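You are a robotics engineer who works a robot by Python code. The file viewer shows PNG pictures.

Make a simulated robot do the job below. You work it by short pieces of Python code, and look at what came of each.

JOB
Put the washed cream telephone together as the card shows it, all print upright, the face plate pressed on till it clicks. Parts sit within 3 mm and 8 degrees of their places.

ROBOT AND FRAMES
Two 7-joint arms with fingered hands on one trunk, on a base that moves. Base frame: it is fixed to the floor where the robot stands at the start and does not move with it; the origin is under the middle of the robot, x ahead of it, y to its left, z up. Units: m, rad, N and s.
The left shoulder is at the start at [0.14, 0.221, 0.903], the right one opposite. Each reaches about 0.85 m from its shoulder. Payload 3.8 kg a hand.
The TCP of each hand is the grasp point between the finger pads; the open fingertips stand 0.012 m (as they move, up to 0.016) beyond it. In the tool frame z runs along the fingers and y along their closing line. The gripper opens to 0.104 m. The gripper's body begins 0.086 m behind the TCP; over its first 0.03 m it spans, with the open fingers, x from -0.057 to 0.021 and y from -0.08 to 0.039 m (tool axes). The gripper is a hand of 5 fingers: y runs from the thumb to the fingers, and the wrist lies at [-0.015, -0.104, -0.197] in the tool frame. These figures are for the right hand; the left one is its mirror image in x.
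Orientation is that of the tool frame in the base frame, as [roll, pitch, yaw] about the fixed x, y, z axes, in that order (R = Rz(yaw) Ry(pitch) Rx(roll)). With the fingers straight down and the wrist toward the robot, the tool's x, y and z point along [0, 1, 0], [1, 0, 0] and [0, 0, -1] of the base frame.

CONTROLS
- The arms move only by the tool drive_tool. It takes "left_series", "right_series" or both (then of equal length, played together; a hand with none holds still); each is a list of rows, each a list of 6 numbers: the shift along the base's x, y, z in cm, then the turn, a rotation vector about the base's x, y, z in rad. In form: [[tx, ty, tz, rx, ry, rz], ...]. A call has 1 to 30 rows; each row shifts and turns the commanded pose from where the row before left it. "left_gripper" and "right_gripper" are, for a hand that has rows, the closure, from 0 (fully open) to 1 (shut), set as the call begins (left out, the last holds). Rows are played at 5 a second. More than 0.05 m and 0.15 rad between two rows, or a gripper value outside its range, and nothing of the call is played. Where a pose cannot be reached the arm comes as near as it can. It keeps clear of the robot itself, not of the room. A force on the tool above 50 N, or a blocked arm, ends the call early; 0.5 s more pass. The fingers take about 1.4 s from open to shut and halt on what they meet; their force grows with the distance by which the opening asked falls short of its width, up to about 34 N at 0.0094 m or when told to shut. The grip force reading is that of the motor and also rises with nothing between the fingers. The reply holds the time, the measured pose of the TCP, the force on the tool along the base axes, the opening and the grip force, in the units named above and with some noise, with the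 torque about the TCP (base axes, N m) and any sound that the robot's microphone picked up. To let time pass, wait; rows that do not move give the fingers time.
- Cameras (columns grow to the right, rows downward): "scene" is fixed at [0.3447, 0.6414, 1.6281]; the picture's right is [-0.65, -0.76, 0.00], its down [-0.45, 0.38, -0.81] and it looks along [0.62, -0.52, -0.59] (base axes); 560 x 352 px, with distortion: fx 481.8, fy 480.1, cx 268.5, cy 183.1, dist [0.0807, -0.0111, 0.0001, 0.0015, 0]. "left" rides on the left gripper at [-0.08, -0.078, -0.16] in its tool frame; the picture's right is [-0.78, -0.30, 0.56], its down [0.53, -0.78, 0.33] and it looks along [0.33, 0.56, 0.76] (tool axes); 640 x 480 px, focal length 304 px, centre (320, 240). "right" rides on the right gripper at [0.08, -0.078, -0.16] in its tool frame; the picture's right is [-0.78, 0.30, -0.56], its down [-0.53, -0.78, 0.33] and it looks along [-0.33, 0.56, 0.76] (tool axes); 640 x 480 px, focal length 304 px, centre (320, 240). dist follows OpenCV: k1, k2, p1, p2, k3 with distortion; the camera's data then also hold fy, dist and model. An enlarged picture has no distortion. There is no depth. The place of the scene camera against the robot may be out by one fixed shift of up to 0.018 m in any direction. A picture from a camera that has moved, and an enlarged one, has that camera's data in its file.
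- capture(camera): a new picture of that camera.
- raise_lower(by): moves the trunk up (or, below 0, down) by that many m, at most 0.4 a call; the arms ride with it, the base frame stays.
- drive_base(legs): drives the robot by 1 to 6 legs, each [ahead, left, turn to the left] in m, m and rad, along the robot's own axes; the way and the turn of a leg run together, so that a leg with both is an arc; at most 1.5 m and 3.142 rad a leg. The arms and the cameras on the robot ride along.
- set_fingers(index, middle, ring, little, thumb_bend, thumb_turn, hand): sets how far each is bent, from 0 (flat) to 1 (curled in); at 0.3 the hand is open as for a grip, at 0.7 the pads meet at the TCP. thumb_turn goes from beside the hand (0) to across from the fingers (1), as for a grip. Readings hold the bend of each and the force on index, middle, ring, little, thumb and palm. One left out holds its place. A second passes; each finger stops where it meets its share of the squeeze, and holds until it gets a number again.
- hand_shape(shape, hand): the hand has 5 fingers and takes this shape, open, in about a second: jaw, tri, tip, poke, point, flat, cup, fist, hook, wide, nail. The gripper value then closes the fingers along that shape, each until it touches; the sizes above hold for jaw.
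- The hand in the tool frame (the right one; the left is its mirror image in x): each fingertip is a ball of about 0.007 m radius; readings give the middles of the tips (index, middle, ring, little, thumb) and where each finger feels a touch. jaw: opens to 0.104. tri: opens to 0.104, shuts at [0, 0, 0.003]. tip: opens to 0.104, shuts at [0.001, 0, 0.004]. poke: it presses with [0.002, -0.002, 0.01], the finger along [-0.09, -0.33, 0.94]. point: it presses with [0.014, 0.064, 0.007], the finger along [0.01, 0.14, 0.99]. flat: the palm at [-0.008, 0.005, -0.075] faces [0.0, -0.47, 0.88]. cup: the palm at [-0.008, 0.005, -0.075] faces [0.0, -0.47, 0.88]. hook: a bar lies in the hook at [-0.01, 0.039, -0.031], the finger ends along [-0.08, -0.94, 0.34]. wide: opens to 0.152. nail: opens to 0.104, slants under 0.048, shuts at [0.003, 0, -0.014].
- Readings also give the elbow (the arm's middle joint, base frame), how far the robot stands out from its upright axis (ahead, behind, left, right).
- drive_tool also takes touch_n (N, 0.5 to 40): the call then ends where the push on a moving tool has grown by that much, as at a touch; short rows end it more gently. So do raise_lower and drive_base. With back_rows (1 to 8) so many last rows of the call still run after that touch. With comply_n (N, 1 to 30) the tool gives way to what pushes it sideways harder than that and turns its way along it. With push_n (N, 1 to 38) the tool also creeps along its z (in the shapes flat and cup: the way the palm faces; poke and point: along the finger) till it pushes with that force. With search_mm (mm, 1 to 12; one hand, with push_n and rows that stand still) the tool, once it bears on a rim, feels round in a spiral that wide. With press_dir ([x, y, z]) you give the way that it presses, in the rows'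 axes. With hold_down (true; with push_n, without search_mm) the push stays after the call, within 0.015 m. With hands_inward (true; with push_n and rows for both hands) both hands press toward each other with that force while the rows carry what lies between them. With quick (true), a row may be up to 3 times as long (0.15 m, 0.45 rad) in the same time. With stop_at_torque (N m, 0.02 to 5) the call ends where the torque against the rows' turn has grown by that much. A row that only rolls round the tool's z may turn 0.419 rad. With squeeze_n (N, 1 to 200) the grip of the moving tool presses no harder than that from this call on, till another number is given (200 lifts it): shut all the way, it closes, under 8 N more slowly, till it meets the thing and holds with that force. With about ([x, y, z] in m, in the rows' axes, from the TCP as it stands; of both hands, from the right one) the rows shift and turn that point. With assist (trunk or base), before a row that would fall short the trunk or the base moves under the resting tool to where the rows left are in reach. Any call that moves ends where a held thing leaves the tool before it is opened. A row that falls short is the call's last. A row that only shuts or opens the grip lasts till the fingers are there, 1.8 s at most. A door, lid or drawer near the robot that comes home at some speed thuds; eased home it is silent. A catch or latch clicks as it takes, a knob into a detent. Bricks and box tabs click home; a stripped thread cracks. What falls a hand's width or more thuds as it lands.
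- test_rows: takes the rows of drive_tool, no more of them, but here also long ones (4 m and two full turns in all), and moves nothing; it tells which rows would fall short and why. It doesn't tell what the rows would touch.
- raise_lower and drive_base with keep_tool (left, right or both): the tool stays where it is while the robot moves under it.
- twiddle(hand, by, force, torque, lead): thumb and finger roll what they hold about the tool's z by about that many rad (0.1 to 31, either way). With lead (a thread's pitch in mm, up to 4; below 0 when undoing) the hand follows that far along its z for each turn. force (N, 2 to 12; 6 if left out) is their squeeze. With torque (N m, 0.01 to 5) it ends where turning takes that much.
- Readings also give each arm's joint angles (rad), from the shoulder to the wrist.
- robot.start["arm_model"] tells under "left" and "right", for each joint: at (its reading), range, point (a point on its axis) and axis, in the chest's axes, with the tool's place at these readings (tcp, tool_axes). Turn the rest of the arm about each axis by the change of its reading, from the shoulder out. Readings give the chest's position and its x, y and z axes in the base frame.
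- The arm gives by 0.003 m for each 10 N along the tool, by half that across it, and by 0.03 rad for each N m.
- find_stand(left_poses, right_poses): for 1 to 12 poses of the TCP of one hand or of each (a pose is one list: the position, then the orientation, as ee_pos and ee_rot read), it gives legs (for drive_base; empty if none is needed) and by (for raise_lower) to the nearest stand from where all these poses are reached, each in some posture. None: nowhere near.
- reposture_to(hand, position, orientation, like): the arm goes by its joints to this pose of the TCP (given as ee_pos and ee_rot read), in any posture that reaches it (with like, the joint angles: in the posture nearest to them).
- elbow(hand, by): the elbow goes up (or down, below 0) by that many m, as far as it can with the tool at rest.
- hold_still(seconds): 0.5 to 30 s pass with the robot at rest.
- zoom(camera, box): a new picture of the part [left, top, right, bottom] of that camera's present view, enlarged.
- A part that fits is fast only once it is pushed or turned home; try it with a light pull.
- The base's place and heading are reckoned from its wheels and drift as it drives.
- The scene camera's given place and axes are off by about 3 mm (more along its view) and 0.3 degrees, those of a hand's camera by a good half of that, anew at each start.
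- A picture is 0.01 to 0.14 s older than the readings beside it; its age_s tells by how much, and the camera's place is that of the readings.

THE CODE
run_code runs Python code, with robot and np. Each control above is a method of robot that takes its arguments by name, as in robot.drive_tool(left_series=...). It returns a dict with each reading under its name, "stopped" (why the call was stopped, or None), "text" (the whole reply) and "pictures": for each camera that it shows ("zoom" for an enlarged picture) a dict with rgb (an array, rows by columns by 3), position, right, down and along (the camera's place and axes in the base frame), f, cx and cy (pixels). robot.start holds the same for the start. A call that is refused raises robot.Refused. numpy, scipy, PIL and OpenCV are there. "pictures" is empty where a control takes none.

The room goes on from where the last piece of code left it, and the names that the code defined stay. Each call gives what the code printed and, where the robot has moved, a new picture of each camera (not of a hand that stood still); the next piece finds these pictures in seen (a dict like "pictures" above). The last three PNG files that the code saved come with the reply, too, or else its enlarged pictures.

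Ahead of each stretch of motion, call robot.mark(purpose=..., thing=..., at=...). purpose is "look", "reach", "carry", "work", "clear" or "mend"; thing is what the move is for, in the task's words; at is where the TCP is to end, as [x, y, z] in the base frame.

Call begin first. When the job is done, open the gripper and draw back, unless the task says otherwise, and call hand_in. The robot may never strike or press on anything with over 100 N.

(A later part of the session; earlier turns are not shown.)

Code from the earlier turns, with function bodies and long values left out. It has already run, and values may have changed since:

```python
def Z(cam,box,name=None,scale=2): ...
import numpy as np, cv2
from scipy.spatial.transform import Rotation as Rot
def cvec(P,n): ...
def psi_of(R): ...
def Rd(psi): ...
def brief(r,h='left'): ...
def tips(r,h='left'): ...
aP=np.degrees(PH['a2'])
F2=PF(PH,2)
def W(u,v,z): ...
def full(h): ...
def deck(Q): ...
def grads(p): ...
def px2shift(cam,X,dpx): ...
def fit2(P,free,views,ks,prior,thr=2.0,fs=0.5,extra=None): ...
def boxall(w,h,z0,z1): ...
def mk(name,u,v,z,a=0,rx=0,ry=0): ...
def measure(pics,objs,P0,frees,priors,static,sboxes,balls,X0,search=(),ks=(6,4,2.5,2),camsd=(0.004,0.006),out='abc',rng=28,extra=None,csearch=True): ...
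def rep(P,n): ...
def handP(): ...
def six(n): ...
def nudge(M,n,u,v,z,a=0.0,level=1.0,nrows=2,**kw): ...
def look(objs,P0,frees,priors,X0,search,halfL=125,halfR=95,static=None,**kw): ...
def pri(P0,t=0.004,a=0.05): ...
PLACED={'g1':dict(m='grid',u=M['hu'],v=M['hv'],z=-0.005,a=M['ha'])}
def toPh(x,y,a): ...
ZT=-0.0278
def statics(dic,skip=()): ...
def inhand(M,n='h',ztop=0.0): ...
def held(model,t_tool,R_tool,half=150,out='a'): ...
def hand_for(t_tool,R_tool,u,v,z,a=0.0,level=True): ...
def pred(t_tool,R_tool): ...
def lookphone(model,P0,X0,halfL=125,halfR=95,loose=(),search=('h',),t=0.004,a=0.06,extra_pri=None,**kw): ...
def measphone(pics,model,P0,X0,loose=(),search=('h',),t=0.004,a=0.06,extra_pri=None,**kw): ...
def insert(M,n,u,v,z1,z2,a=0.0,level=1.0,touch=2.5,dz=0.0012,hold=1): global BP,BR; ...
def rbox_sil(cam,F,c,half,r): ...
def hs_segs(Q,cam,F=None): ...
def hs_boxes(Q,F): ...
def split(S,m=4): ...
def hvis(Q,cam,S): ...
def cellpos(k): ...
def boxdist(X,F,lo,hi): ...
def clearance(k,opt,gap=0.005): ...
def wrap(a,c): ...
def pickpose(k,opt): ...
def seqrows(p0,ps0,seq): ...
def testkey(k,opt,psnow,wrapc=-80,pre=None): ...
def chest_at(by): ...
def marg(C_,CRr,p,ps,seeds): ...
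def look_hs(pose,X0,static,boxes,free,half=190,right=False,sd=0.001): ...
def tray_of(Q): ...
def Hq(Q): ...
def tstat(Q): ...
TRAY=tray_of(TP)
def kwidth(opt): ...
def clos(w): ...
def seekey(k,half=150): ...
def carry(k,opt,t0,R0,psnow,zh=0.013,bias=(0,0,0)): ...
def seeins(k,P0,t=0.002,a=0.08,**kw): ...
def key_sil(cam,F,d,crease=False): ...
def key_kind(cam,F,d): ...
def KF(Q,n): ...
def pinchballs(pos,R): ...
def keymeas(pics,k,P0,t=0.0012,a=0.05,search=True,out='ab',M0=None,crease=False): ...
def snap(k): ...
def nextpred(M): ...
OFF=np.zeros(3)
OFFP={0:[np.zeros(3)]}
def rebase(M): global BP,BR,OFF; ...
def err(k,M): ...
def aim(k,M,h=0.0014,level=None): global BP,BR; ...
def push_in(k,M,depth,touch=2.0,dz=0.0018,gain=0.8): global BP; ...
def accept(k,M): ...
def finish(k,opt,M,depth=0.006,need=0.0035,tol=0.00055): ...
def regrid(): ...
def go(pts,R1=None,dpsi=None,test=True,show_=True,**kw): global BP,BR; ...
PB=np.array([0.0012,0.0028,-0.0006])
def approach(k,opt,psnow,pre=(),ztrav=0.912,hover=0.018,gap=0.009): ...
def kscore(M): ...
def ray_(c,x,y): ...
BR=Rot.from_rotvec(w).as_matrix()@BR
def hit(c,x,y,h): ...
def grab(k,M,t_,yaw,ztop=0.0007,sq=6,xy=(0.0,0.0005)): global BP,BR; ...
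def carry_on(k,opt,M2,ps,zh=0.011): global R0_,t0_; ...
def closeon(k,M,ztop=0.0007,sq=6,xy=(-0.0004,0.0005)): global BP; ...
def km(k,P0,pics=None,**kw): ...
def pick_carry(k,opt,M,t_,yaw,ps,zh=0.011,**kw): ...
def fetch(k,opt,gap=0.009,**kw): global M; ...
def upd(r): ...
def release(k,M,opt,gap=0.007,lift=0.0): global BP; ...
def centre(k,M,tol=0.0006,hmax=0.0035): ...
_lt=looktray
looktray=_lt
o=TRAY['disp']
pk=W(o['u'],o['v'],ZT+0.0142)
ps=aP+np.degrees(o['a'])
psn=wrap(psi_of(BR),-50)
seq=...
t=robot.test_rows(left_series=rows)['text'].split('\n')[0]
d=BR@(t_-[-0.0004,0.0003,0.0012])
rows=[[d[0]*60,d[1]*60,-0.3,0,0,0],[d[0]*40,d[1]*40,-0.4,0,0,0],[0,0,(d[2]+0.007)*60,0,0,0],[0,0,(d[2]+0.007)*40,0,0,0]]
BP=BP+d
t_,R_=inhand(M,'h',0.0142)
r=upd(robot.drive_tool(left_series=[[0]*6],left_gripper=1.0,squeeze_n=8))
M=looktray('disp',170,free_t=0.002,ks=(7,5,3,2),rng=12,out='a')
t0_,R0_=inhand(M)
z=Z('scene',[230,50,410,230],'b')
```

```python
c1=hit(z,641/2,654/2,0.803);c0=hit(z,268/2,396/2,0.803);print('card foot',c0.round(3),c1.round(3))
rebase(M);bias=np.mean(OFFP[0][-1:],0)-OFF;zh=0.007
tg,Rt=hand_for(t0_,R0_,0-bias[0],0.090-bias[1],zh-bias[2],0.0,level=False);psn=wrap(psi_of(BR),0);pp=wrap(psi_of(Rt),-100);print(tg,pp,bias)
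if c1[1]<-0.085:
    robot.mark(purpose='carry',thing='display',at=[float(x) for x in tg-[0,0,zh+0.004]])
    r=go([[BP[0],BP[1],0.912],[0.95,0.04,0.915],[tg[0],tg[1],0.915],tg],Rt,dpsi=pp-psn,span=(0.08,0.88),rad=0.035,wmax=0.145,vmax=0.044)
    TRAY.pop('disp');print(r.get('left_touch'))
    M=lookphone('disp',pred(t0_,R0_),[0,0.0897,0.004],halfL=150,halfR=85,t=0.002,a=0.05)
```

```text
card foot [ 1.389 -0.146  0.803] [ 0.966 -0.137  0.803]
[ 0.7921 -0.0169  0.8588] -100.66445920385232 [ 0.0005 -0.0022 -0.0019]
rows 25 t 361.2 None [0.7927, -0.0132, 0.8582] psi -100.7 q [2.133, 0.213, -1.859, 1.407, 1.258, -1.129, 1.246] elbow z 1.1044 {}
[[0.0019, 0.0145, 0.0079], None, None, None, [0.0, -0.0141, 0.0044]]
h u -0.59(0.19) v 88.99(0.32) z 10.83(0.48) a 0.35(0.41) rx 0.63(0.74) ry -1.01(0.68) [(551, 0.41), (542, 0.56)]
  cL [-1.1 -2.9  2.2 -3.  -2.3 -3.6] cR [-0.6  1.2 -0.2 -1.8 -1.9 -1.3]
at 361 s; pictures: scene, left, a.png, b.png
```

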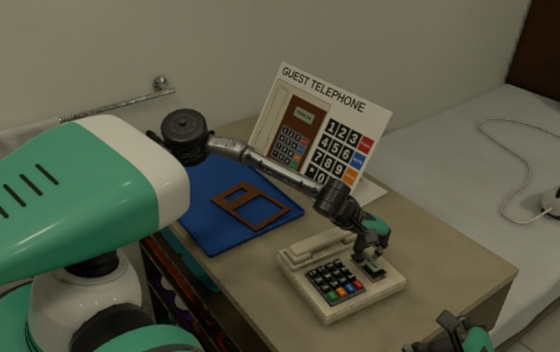

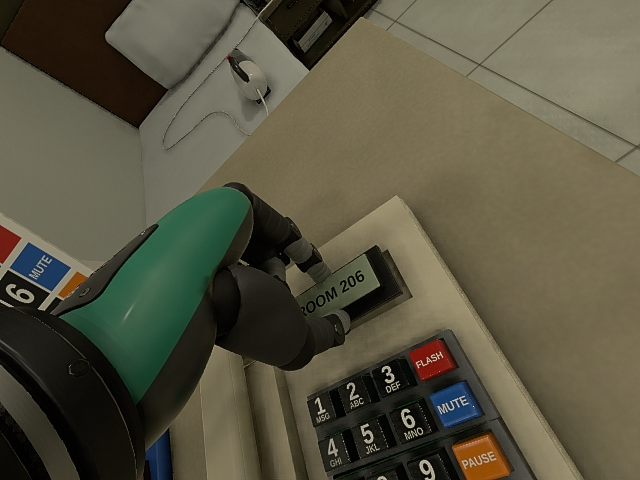

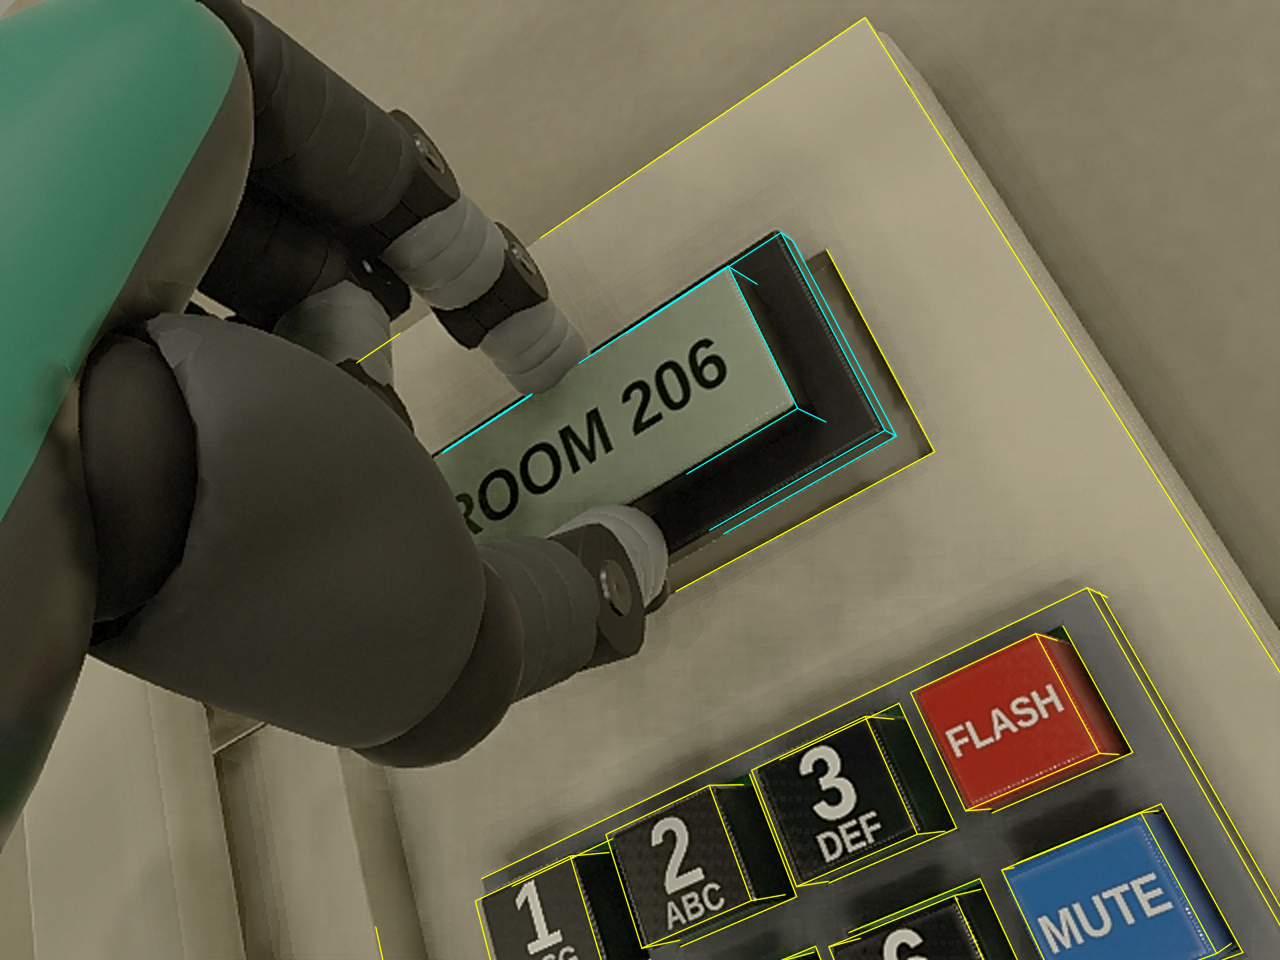

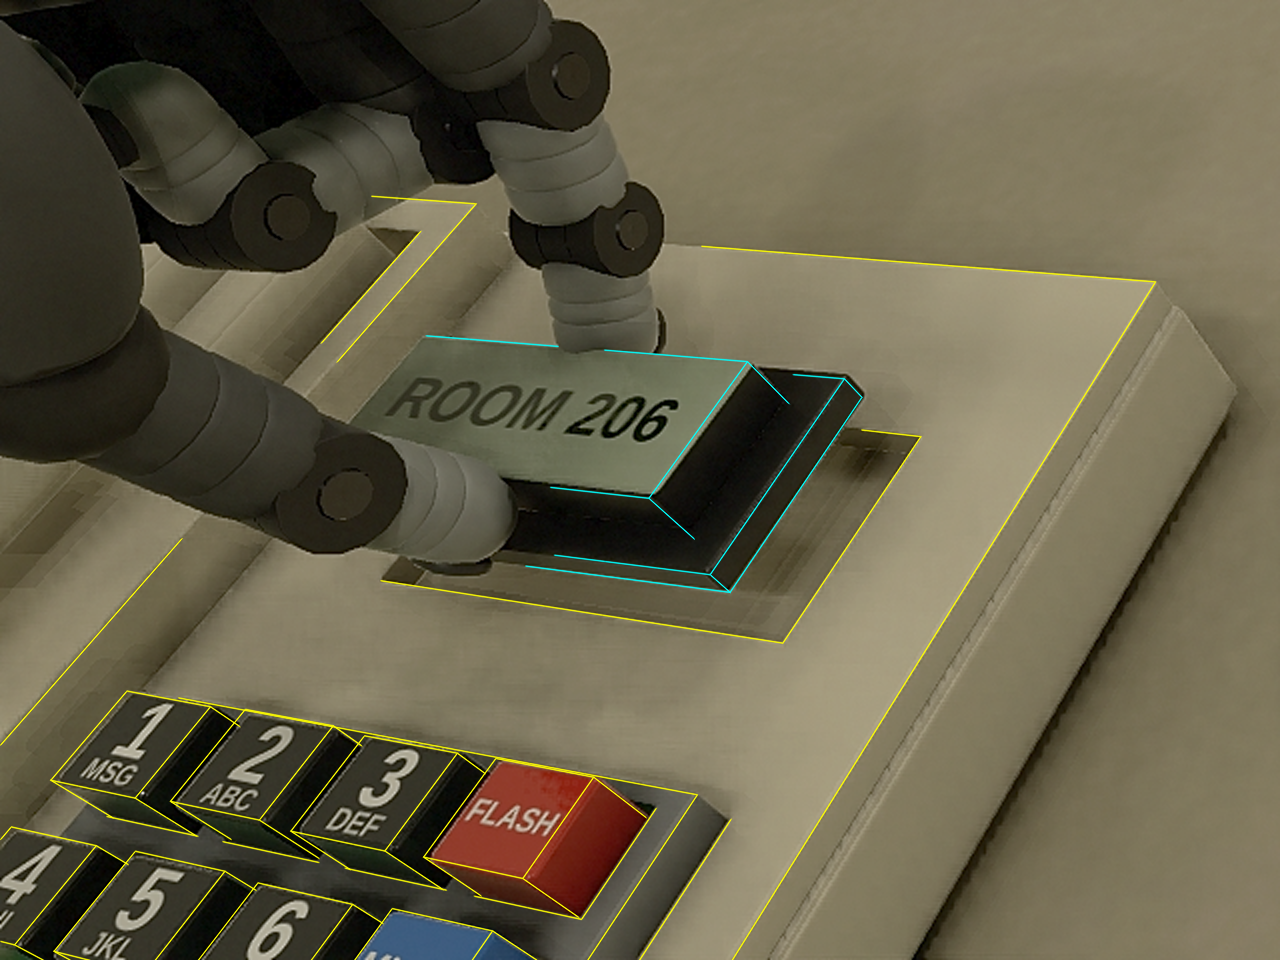

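```python
ih=inhand(M);print((ih[0]*1e3).round(1))
P0=nudge(M,'h',0.0,0.0899,0.002,0.0,level=0.0,nrows=3)
M=lookphone('disp',pred(*ih),[0,0.0897,0.002],halfL=150,halfR=85,t=0.001,a=0.03)
```

```text
[-1.9 -0.1 16.3]
rows 3 t 362.2 None [0.792, -0.0141, 0.848] psi -101.2 q [2.115, 0.211, -1.864, 1.405, 1.241, -1.114, 1.248] elbow z 1.0959 {}
h u 1.08(0.17) v 90.07(0.33) z -1.04(0.49) a -0.51(0.42) rx 1.51(0.72) ry -2.14(0.67) [(524, 0.45), (531, 0.59)]
  cL [-0.9 -3.5  0.1 -2.8 -3.  -5.7] cR [-0.7  0.9 -0.2 -1.8  0.2  0.3]
at 362 s; pictures: scene, left, a.png, b.png
```

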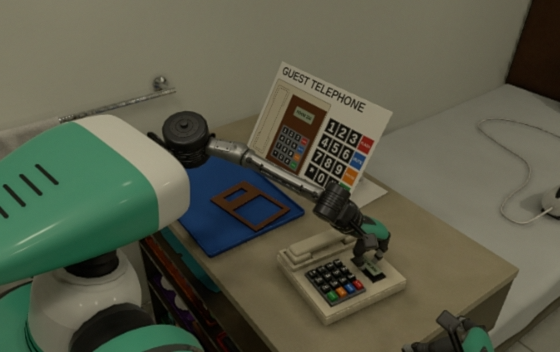

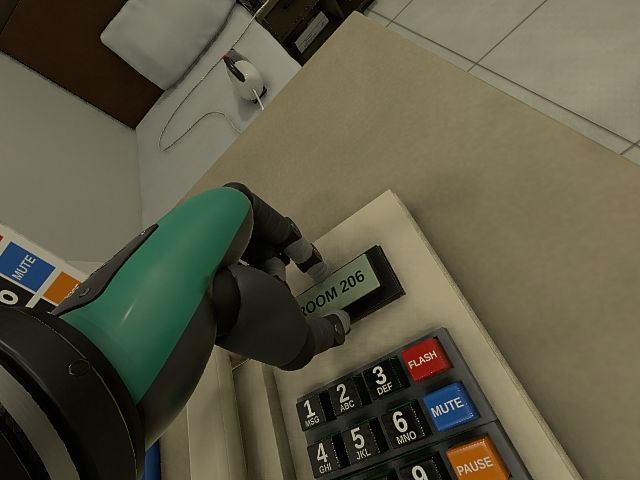

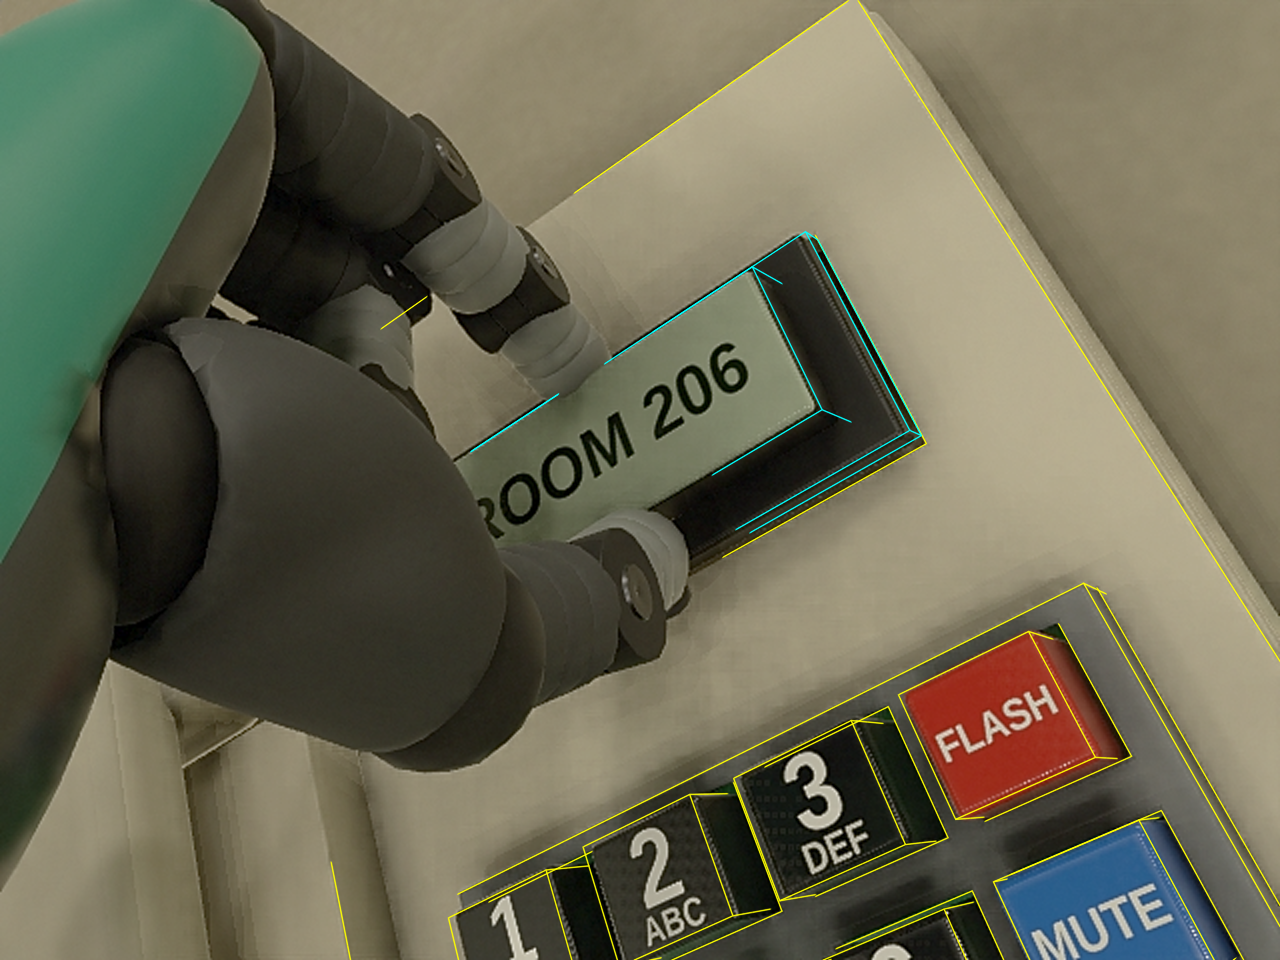

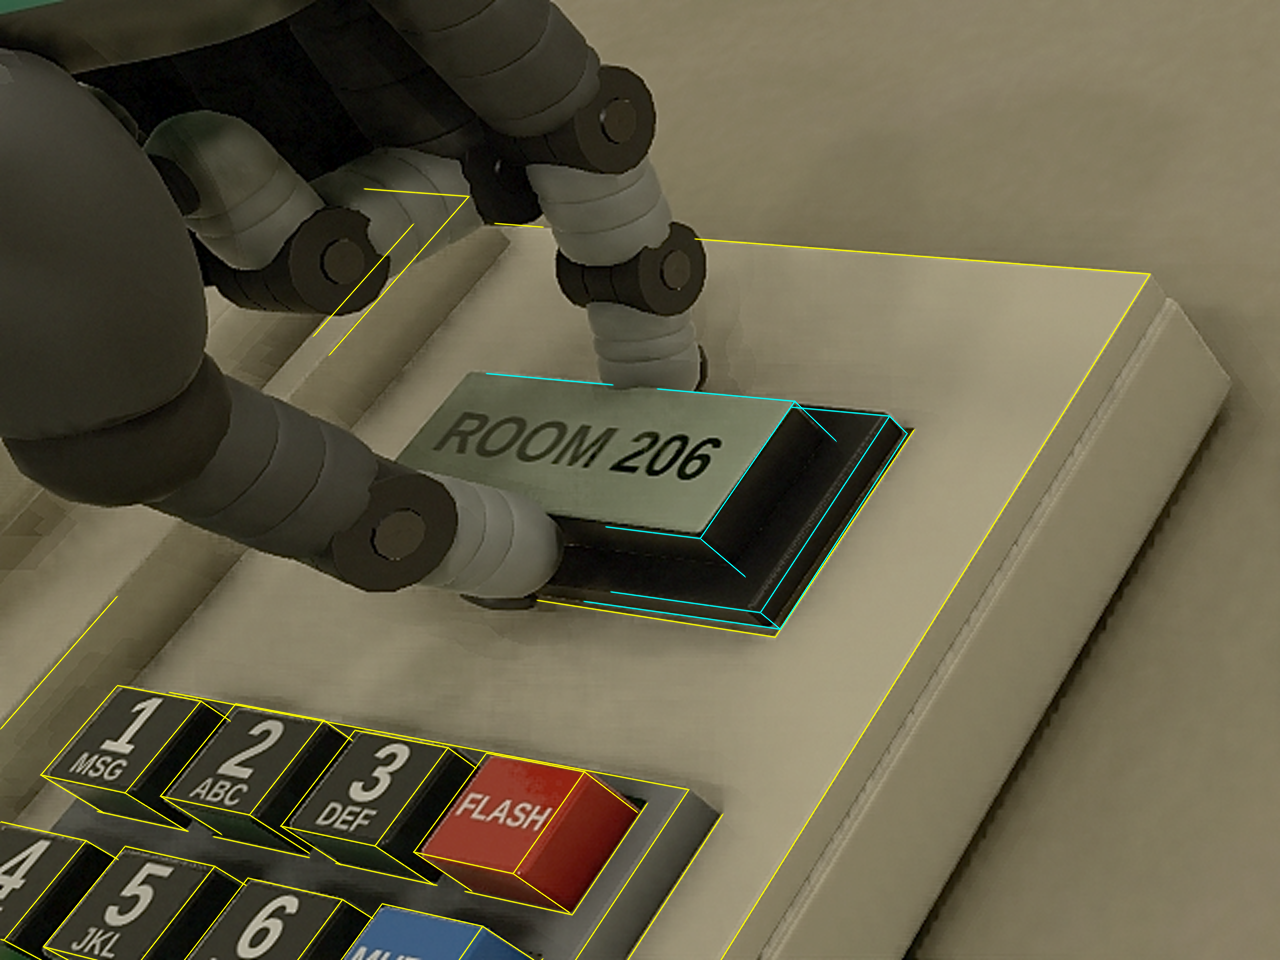

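```python
def byhand(M,ih):
    hp,hR=handP();c=cvec(M,'cL');Rc=Rot.from_rotvec(c[3:]).as_matrix();p=M['_X0']+Rc@(hp-M['_X0'])+c[:3];R=Rc@hR
    to=p+R@ih[0];e=Rot.from_matrix(R@ih[1]).as_euler('xyz');print('by hand',(to*1e3).round(2),np.degrees(e).round(2));return to,e
to,e=byhand(M,ih)
d=F2[0]@np.array([-to[0]*0.5,(0.0899-to[1])*0.5,0]);h=to[2]+0.0034
rows=[[d[0]*100,d[1]*100,0,0,0,0]]+[[0,0,-h/3*100,0,0,0]]*3
r=upd(robot.drive_tool(left_series=rows,touch_n=2.0));BP=BP+d-[0,0,h];print(r['stopped'],r['left_wrist_force'],r.get('left_touch'))
M=lookphone('disp',pred(*ih),[0,0.0897,0.002],halfL=150,halfR=70,t=0.001,a=0.03);to,e=byhand(M,ih)
```

```text
by hand [ 0.27 89.3  -0.12] [ 0.64 -1.05 -0.12]
None [1.1, -0.1, 0.5] [[0.0011, 0.0144, 0.0094], None, None, None, [0.0001, -0.0131, 0.004]]
h u 0.46(0.18) v 90.79(0.30) z -4.02(0.43) a -0.47(0.39) rx 1.61(0.78) ry -2.22(0.59) [(515, 0.37), (411, 0.75)]
  cL [-0.7 -2.8  0.4 -2.7 -0.9 -5.3] cR [ 0.1  0.4  0.8 -7.1 -1.   0.2]
by hand [ 0.28 90.29 -3.14] [ 0.65 -0.93 -0.1 ]
at 363 s; pictures: scene, a.png, b.png
```

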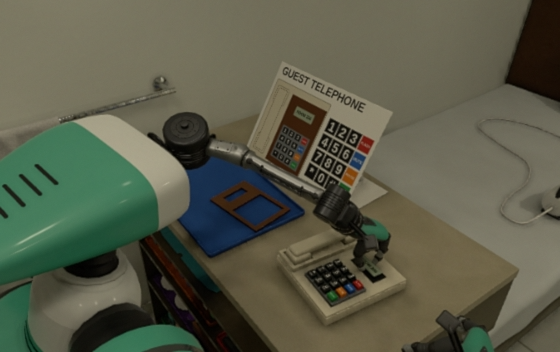

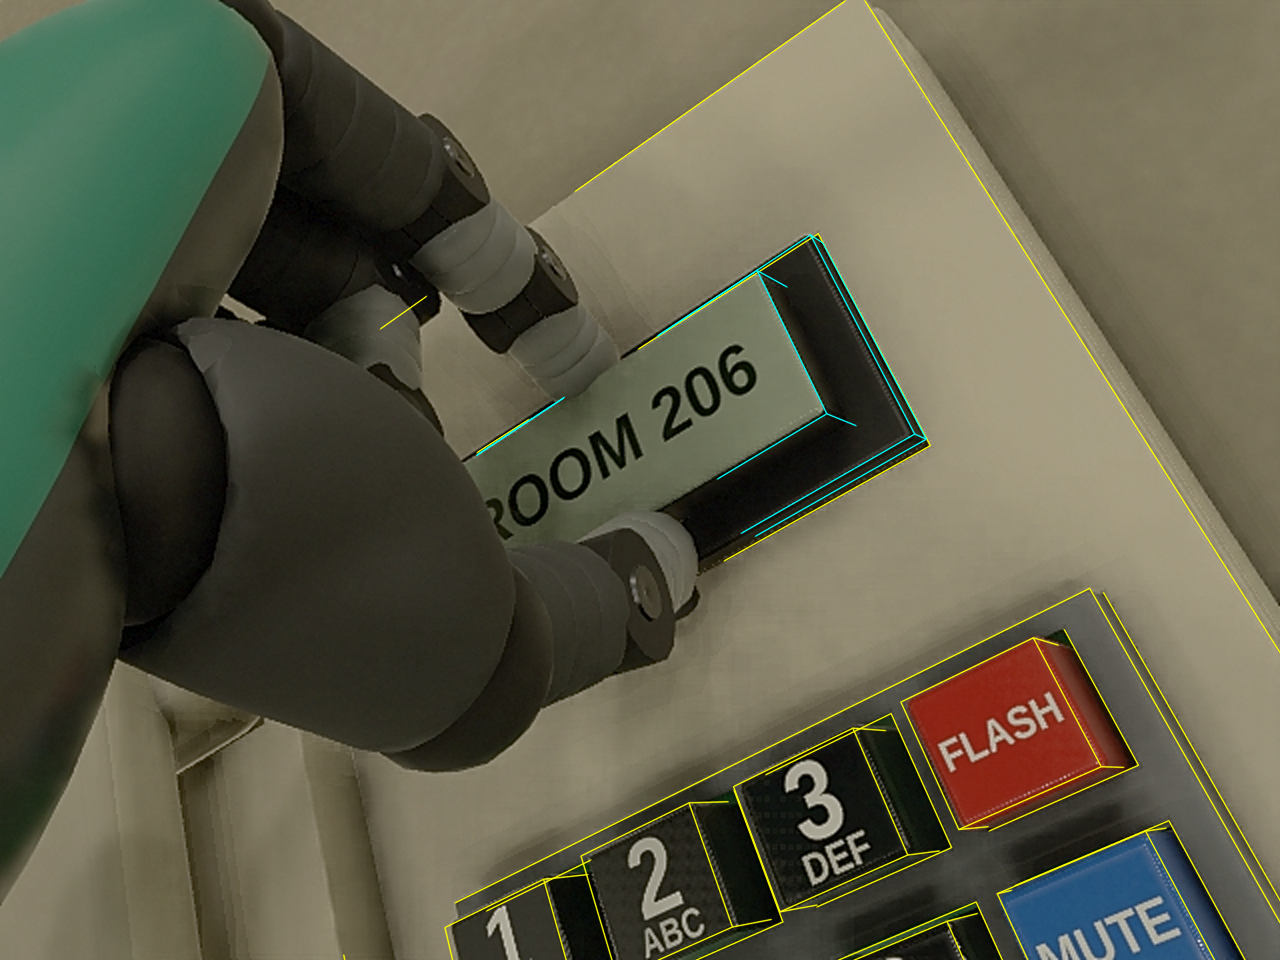

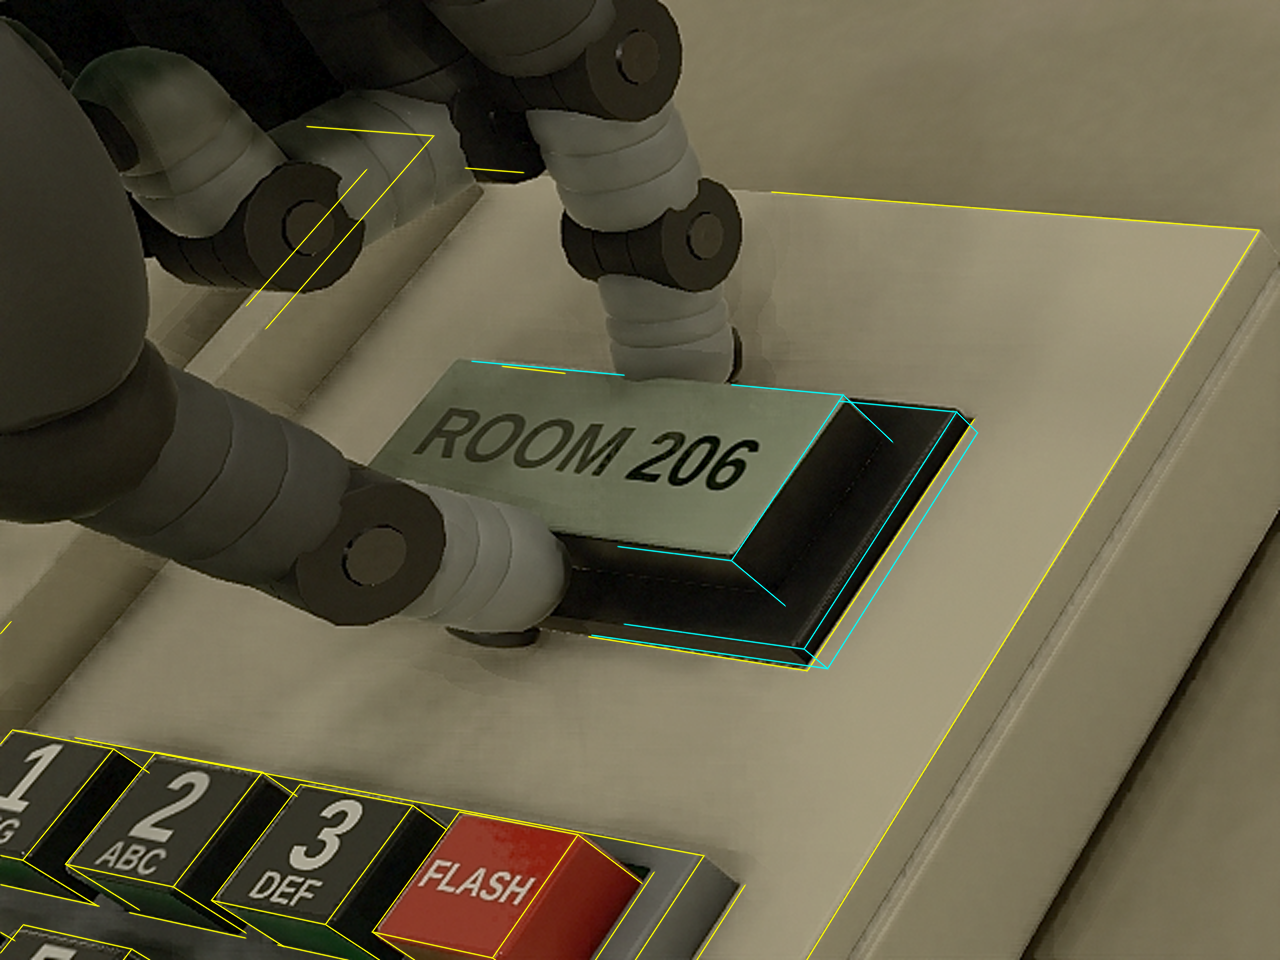

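```python
rebase(M);robot.mark(purpose='clear',thing='display',at=[float(x) for x in BP+[0,0,0.02]])
r=upd(robot.drive_tool(left_series=[[0,0,0.05,0,0,0],[0,0,0.05,0,0,0],[0]*6],left_gripper=clos(0.029)));BP=BP+[0,0,0.001];print(r['left_gripper_width'],r.get('left_touch'))
M=lookphone('disp',mk('h',0.0002,0.0902,-0.005,0.0),[0,0.0897,0.002],halfL=150,halfR=70,t=0.001,a=0.015,search=())
```

```text
0.03 None
h u -0.14(0.19) v 89.86(0.17) z -4.86(0.23) a 0.25(0.21) rx -0.30(0.40) ry 0.25(0.24) [(536, 0.37), (435, 0.6)]
  cL [-1.3  0.  -0.5 -3.3  0.7 -5.2] cR [-0.7  0.6  0.4 -3.8  4.1  2.4]
at 365 s; pictures: scene, left, a.png, b.png
```

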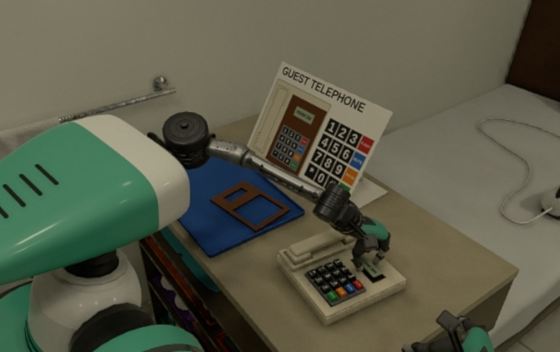

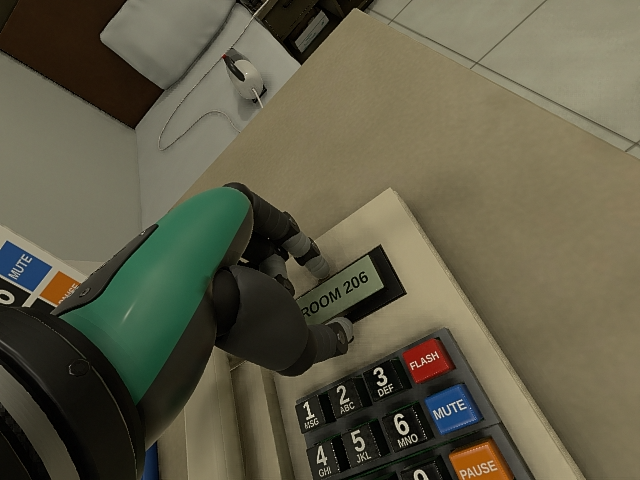

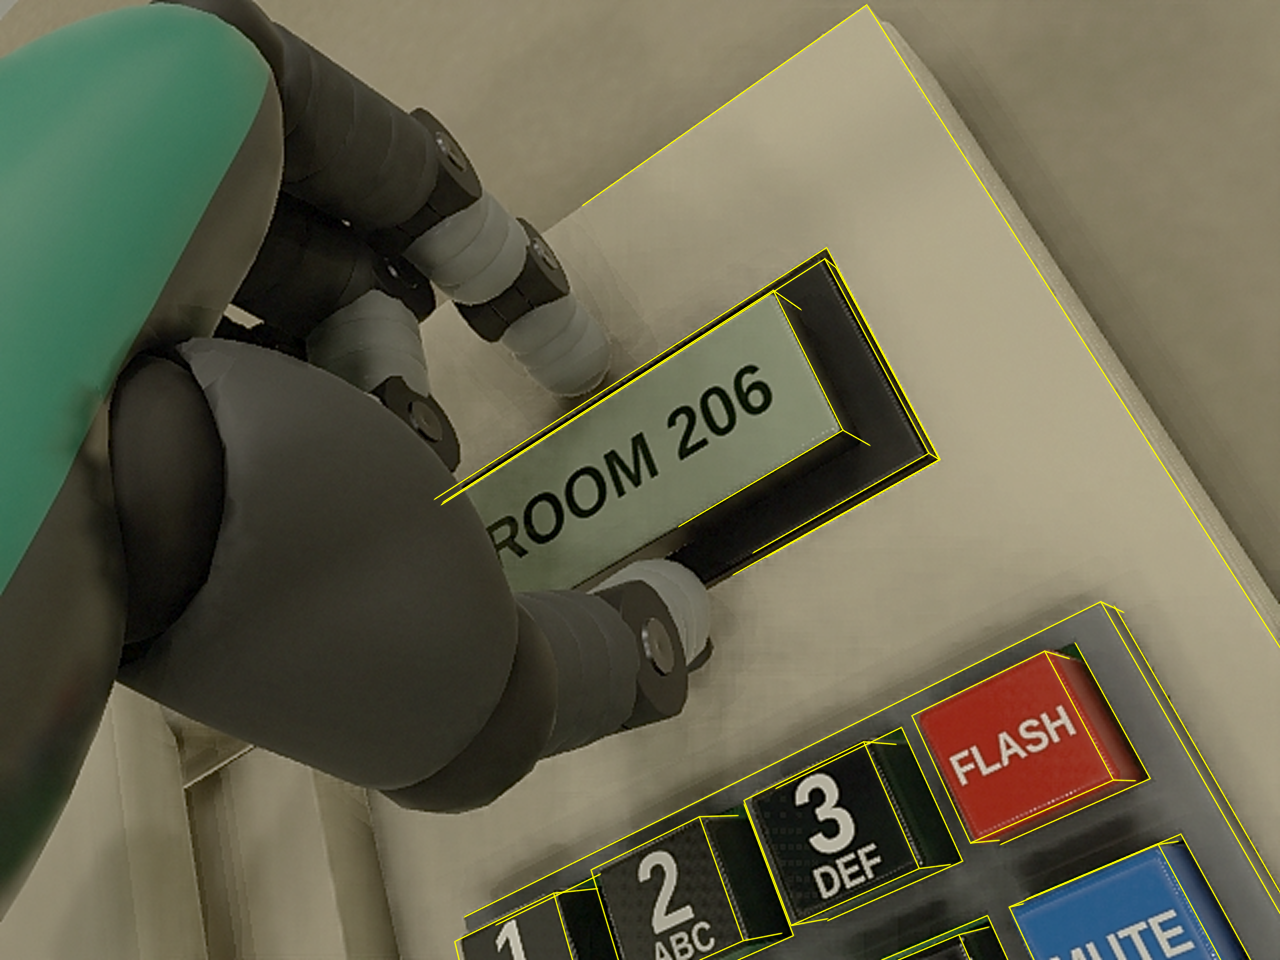

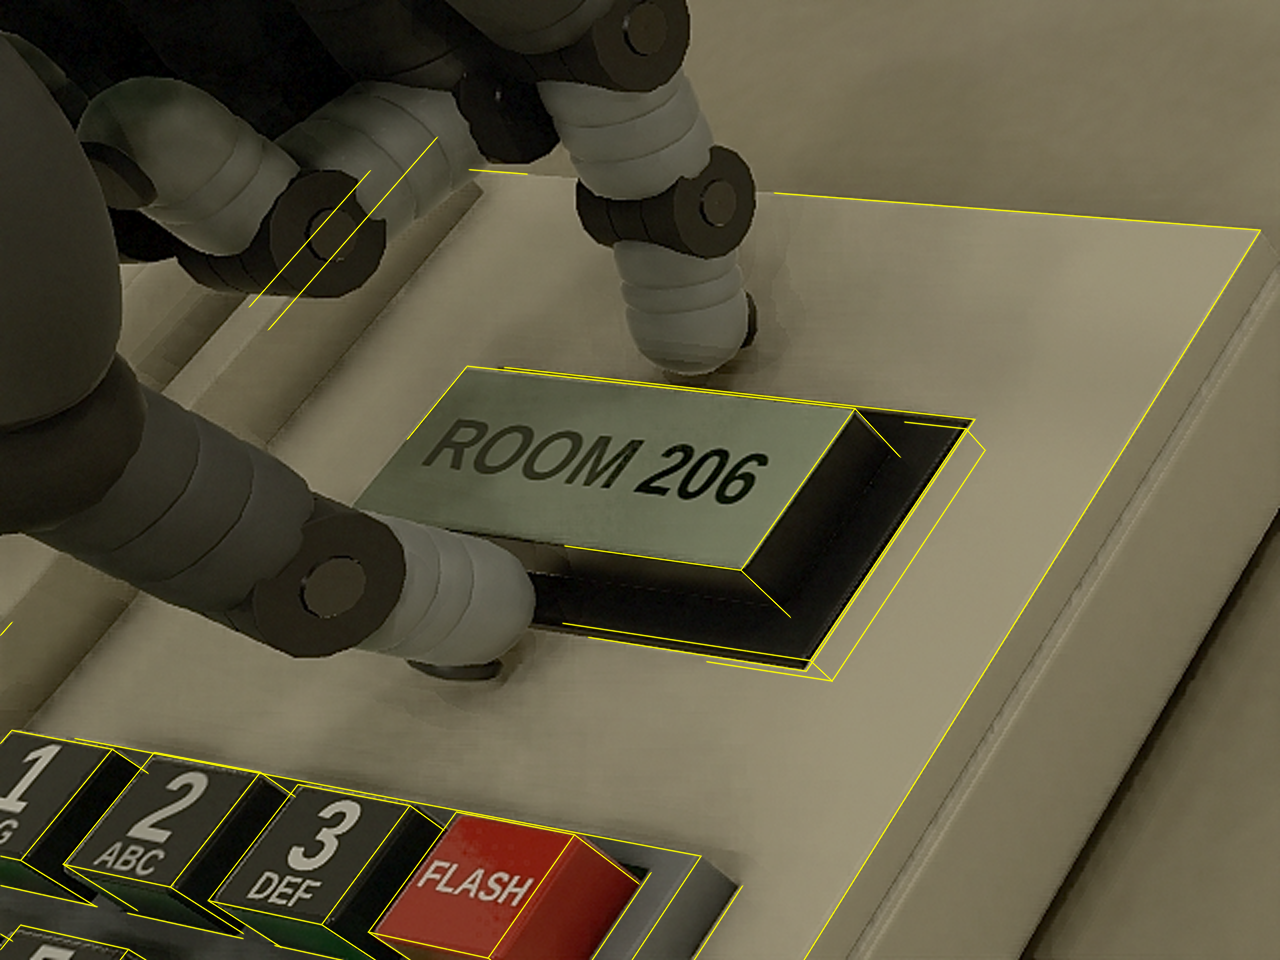

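```python
PLACED['disp']=dict(m='disp',u=M['hu'],v=M['hv'],z=-0.005,a=M['ha']);rebase(M)
o=TRAY['plate'];e_v=np.array([-np.sin(o['a']),np.cos(o['a'])]);c=np.array([o['u'],o['v']])+e_v*0.0608
pk=W(c[0],c[1],ZT+0.007);ps=aP+np.degrees(o['a']);psn=wrap(psi_of(BR),-100);print(pk,ps,psn)
seq=[([BP[0],BP[1],0.91],psn),([pk[0],pk[1],0.89],ps),(pk-[0,0,0.003],ps),([pk[0],pk[1],0.92],ps),(W(0,0.0608,0.09),aP),(W(0,0.0608,0.015),aP)]
rows=seqrows(BP,psn,seq);t=robot.test_rows(left_series=rows)['text'].split('\n')[0];print(t)
if t.startswith('every'):
    robot.mark(purpose='reach',thing='face plate',at=[float(x) for x in pk])
    pk2=pk-F2[0]@PB
    r=go([[BP[0],BP[1],0.912],[pk2[0],pk2[1],0.905],pk2+[0,0,0.036]],Rd(ps),dpsi=ps-psn,span=(0.1,0.9),rad=0.035,wmax=0.145,vmax=0.046)
    if r is not None and r['stopped'] is None:
        r=upd(robot.hand_shape(shape='nail',hand='left'));brief(r);tips(r)
        M=looktray('plate',240,free_t=0.0004,ks=(6,4,2.5,2),rng=20,out='a');t_,R_=inhand(M,'h',0.007);print(((t_+R_@[0,0.0608,0])*1e3).round(2),R_.round(3),(cvec(M,'cL')*1e3).round(1),M['_info'])
```

```text
[1.1904 0.0334 0.8131] 4.940826937103651 -101.01324974414842
every row is in reach
rows 20 t 369.5 None [1.1896, 0.0378, 0.8469] psi 5.1 q [2.274, 0.853, -2.082, 1.663, 1.431, -1.874, 2.463] elbow z 1.1069 {}
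t 370.4 stop None pos [1.1896, 0.0379, 0.8471] psi 5.1 tilt [-0.14 -0.13] F [0.6, -0.3, 0.1] w 0.0967 grip 0.0
  q [2.274, 0.853, -2.082, 1.663, 1.431, -1.874, 2.463] elbow [1.3039, 0.285, 1.1069] chest [0.9062, 0.566, 1.043]
  tips [[0.0001, 0.0558, 0.0027], [0.009, -0.0043, -0.0472], [0.0247, -0.007, -0.055], [0.0361, -0.0078, -0.0619], [0.0001, -0.0581, 0.0021]] bend [0.31, 0.93, 0.95, 0.96, 0.33, 0.99] ff [0.0, 0.1, 0.1, 0.0, 0.1, 0.1]
[-1.02  0.48 35.87] [[-1.    -0.002  0.001]
 [-0.002  1.    -0.001]
 [-0.001 -0.001 -1.   ]] [ 1.9  2.  -0.7 -0.5 -1.5  0. ] [(240, 0.34)]
at 371 s; pictures: scene, left, a.png
```

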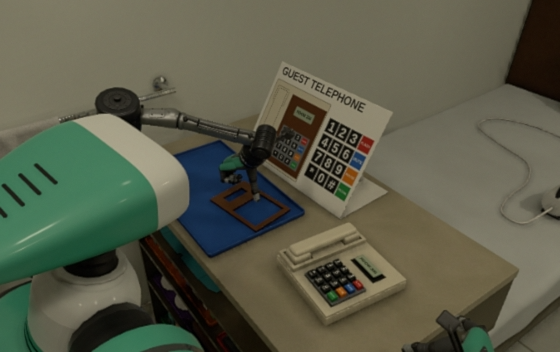

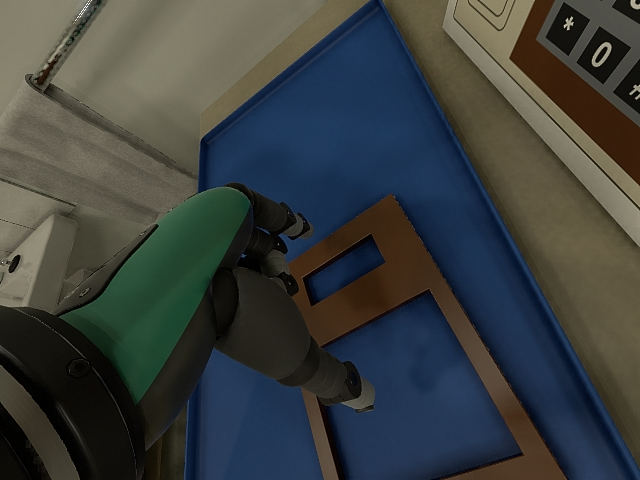

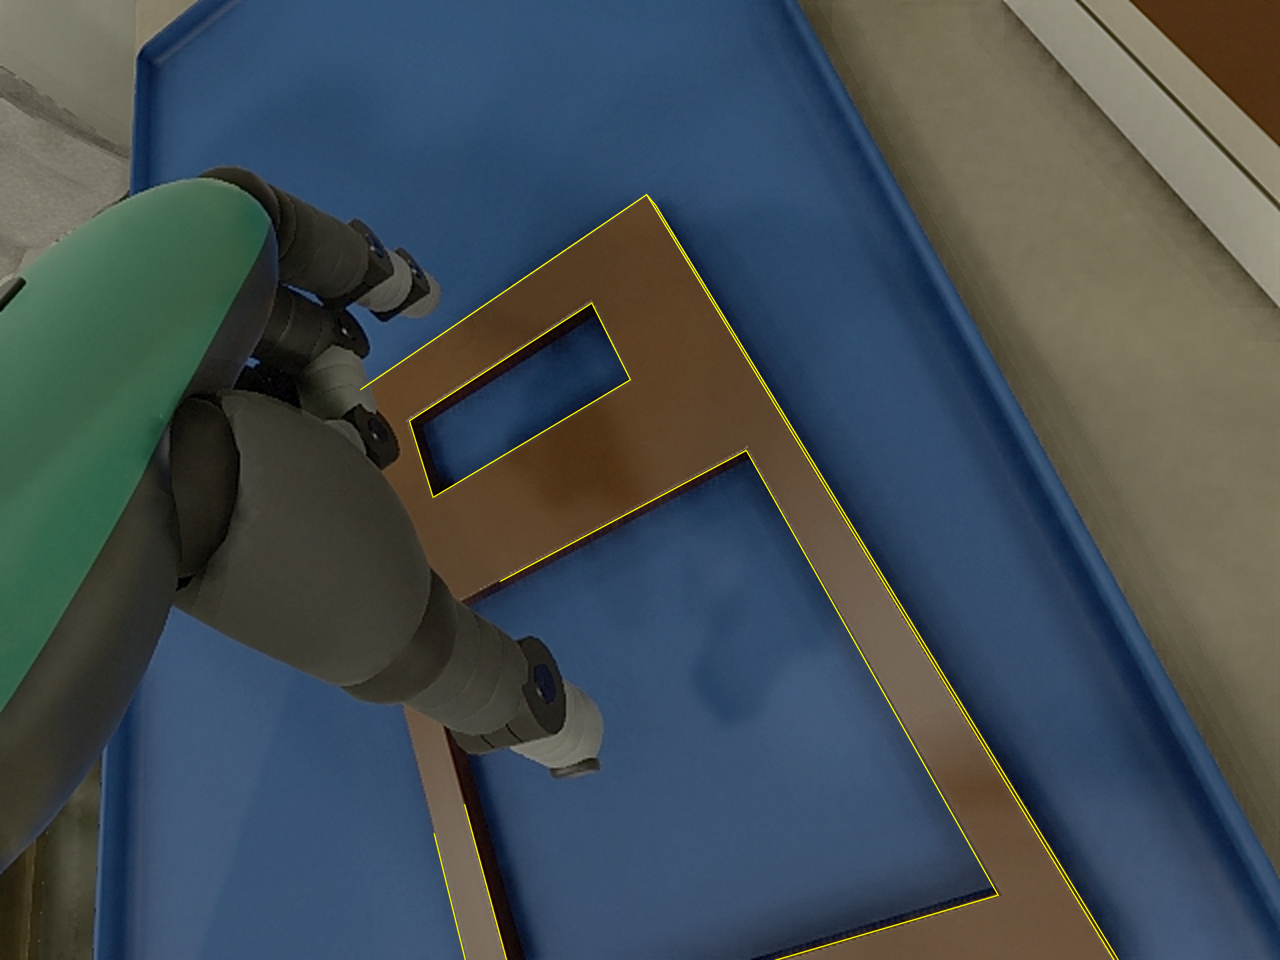

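```python
rebase(M);tb=t_+R_@[0,0.0608,0];d=BR@(tb-[0.0,0.0,0.018])
rows=[list(np.r_[d*100*f,0,0,0]) for f in (0.15,0.25,0.25,0.2,0.15)]+[[0]*6]
r=upd(robot.drive_tool(left_series=rows,left_gripper=clos(0.041)));BP=BP+d;brief(r);tips(r)
M=looktray('plate',170,free_t=0.0004,ks=(6,4,2.5,2),rng=12,out='a');t_,R_=inhand(M,'h',0.007);tb=t_+R_@[0,0.0608,0];print((tb*1e3).round(2),(cvec(M,'cL')*1e3).round(1),M['_info'])
z=Z('scene',[205,150,285,200],'b')
```

```text
t 374.1 stop None pos [1.1889, 0.0344, 0.8295] psi 5.1 tilt [-0.14 -0.13] F [0.0, -0.1, -0.3] w 0.0416 grip 0.0
  q [2.234, 0.846, -2.086, 1.653, 1.412, -1.843, 2.475] elbow [1.2984, 0.2781, 1.098] chest [0.9062, 0.566, 1.043]
   left joints allow a turn about the tool's z of : [5.061, -0.698]
  tips [[-0.001, 0.028, -0.0135], [0.009, -0.0043, -0.0472], [0.0247, -0.007, -0.055], [0.0361, -0.0078, -0.0619], [-0.001, -0.0287, -0.015]] bend [0.64, 0.93, 0.95, 0.96, 0.41, 1.0] ff [0.0, 0.0, 0.1, 0.0, 0.1, 0.0]
[ 1.29  0.51 17.36] [ 0.2  1.4 -0.6  0.1 -0.1  0. ] [(243, 0.4)]
at 374 s; pictures: scene, left, a.png, b.png
```

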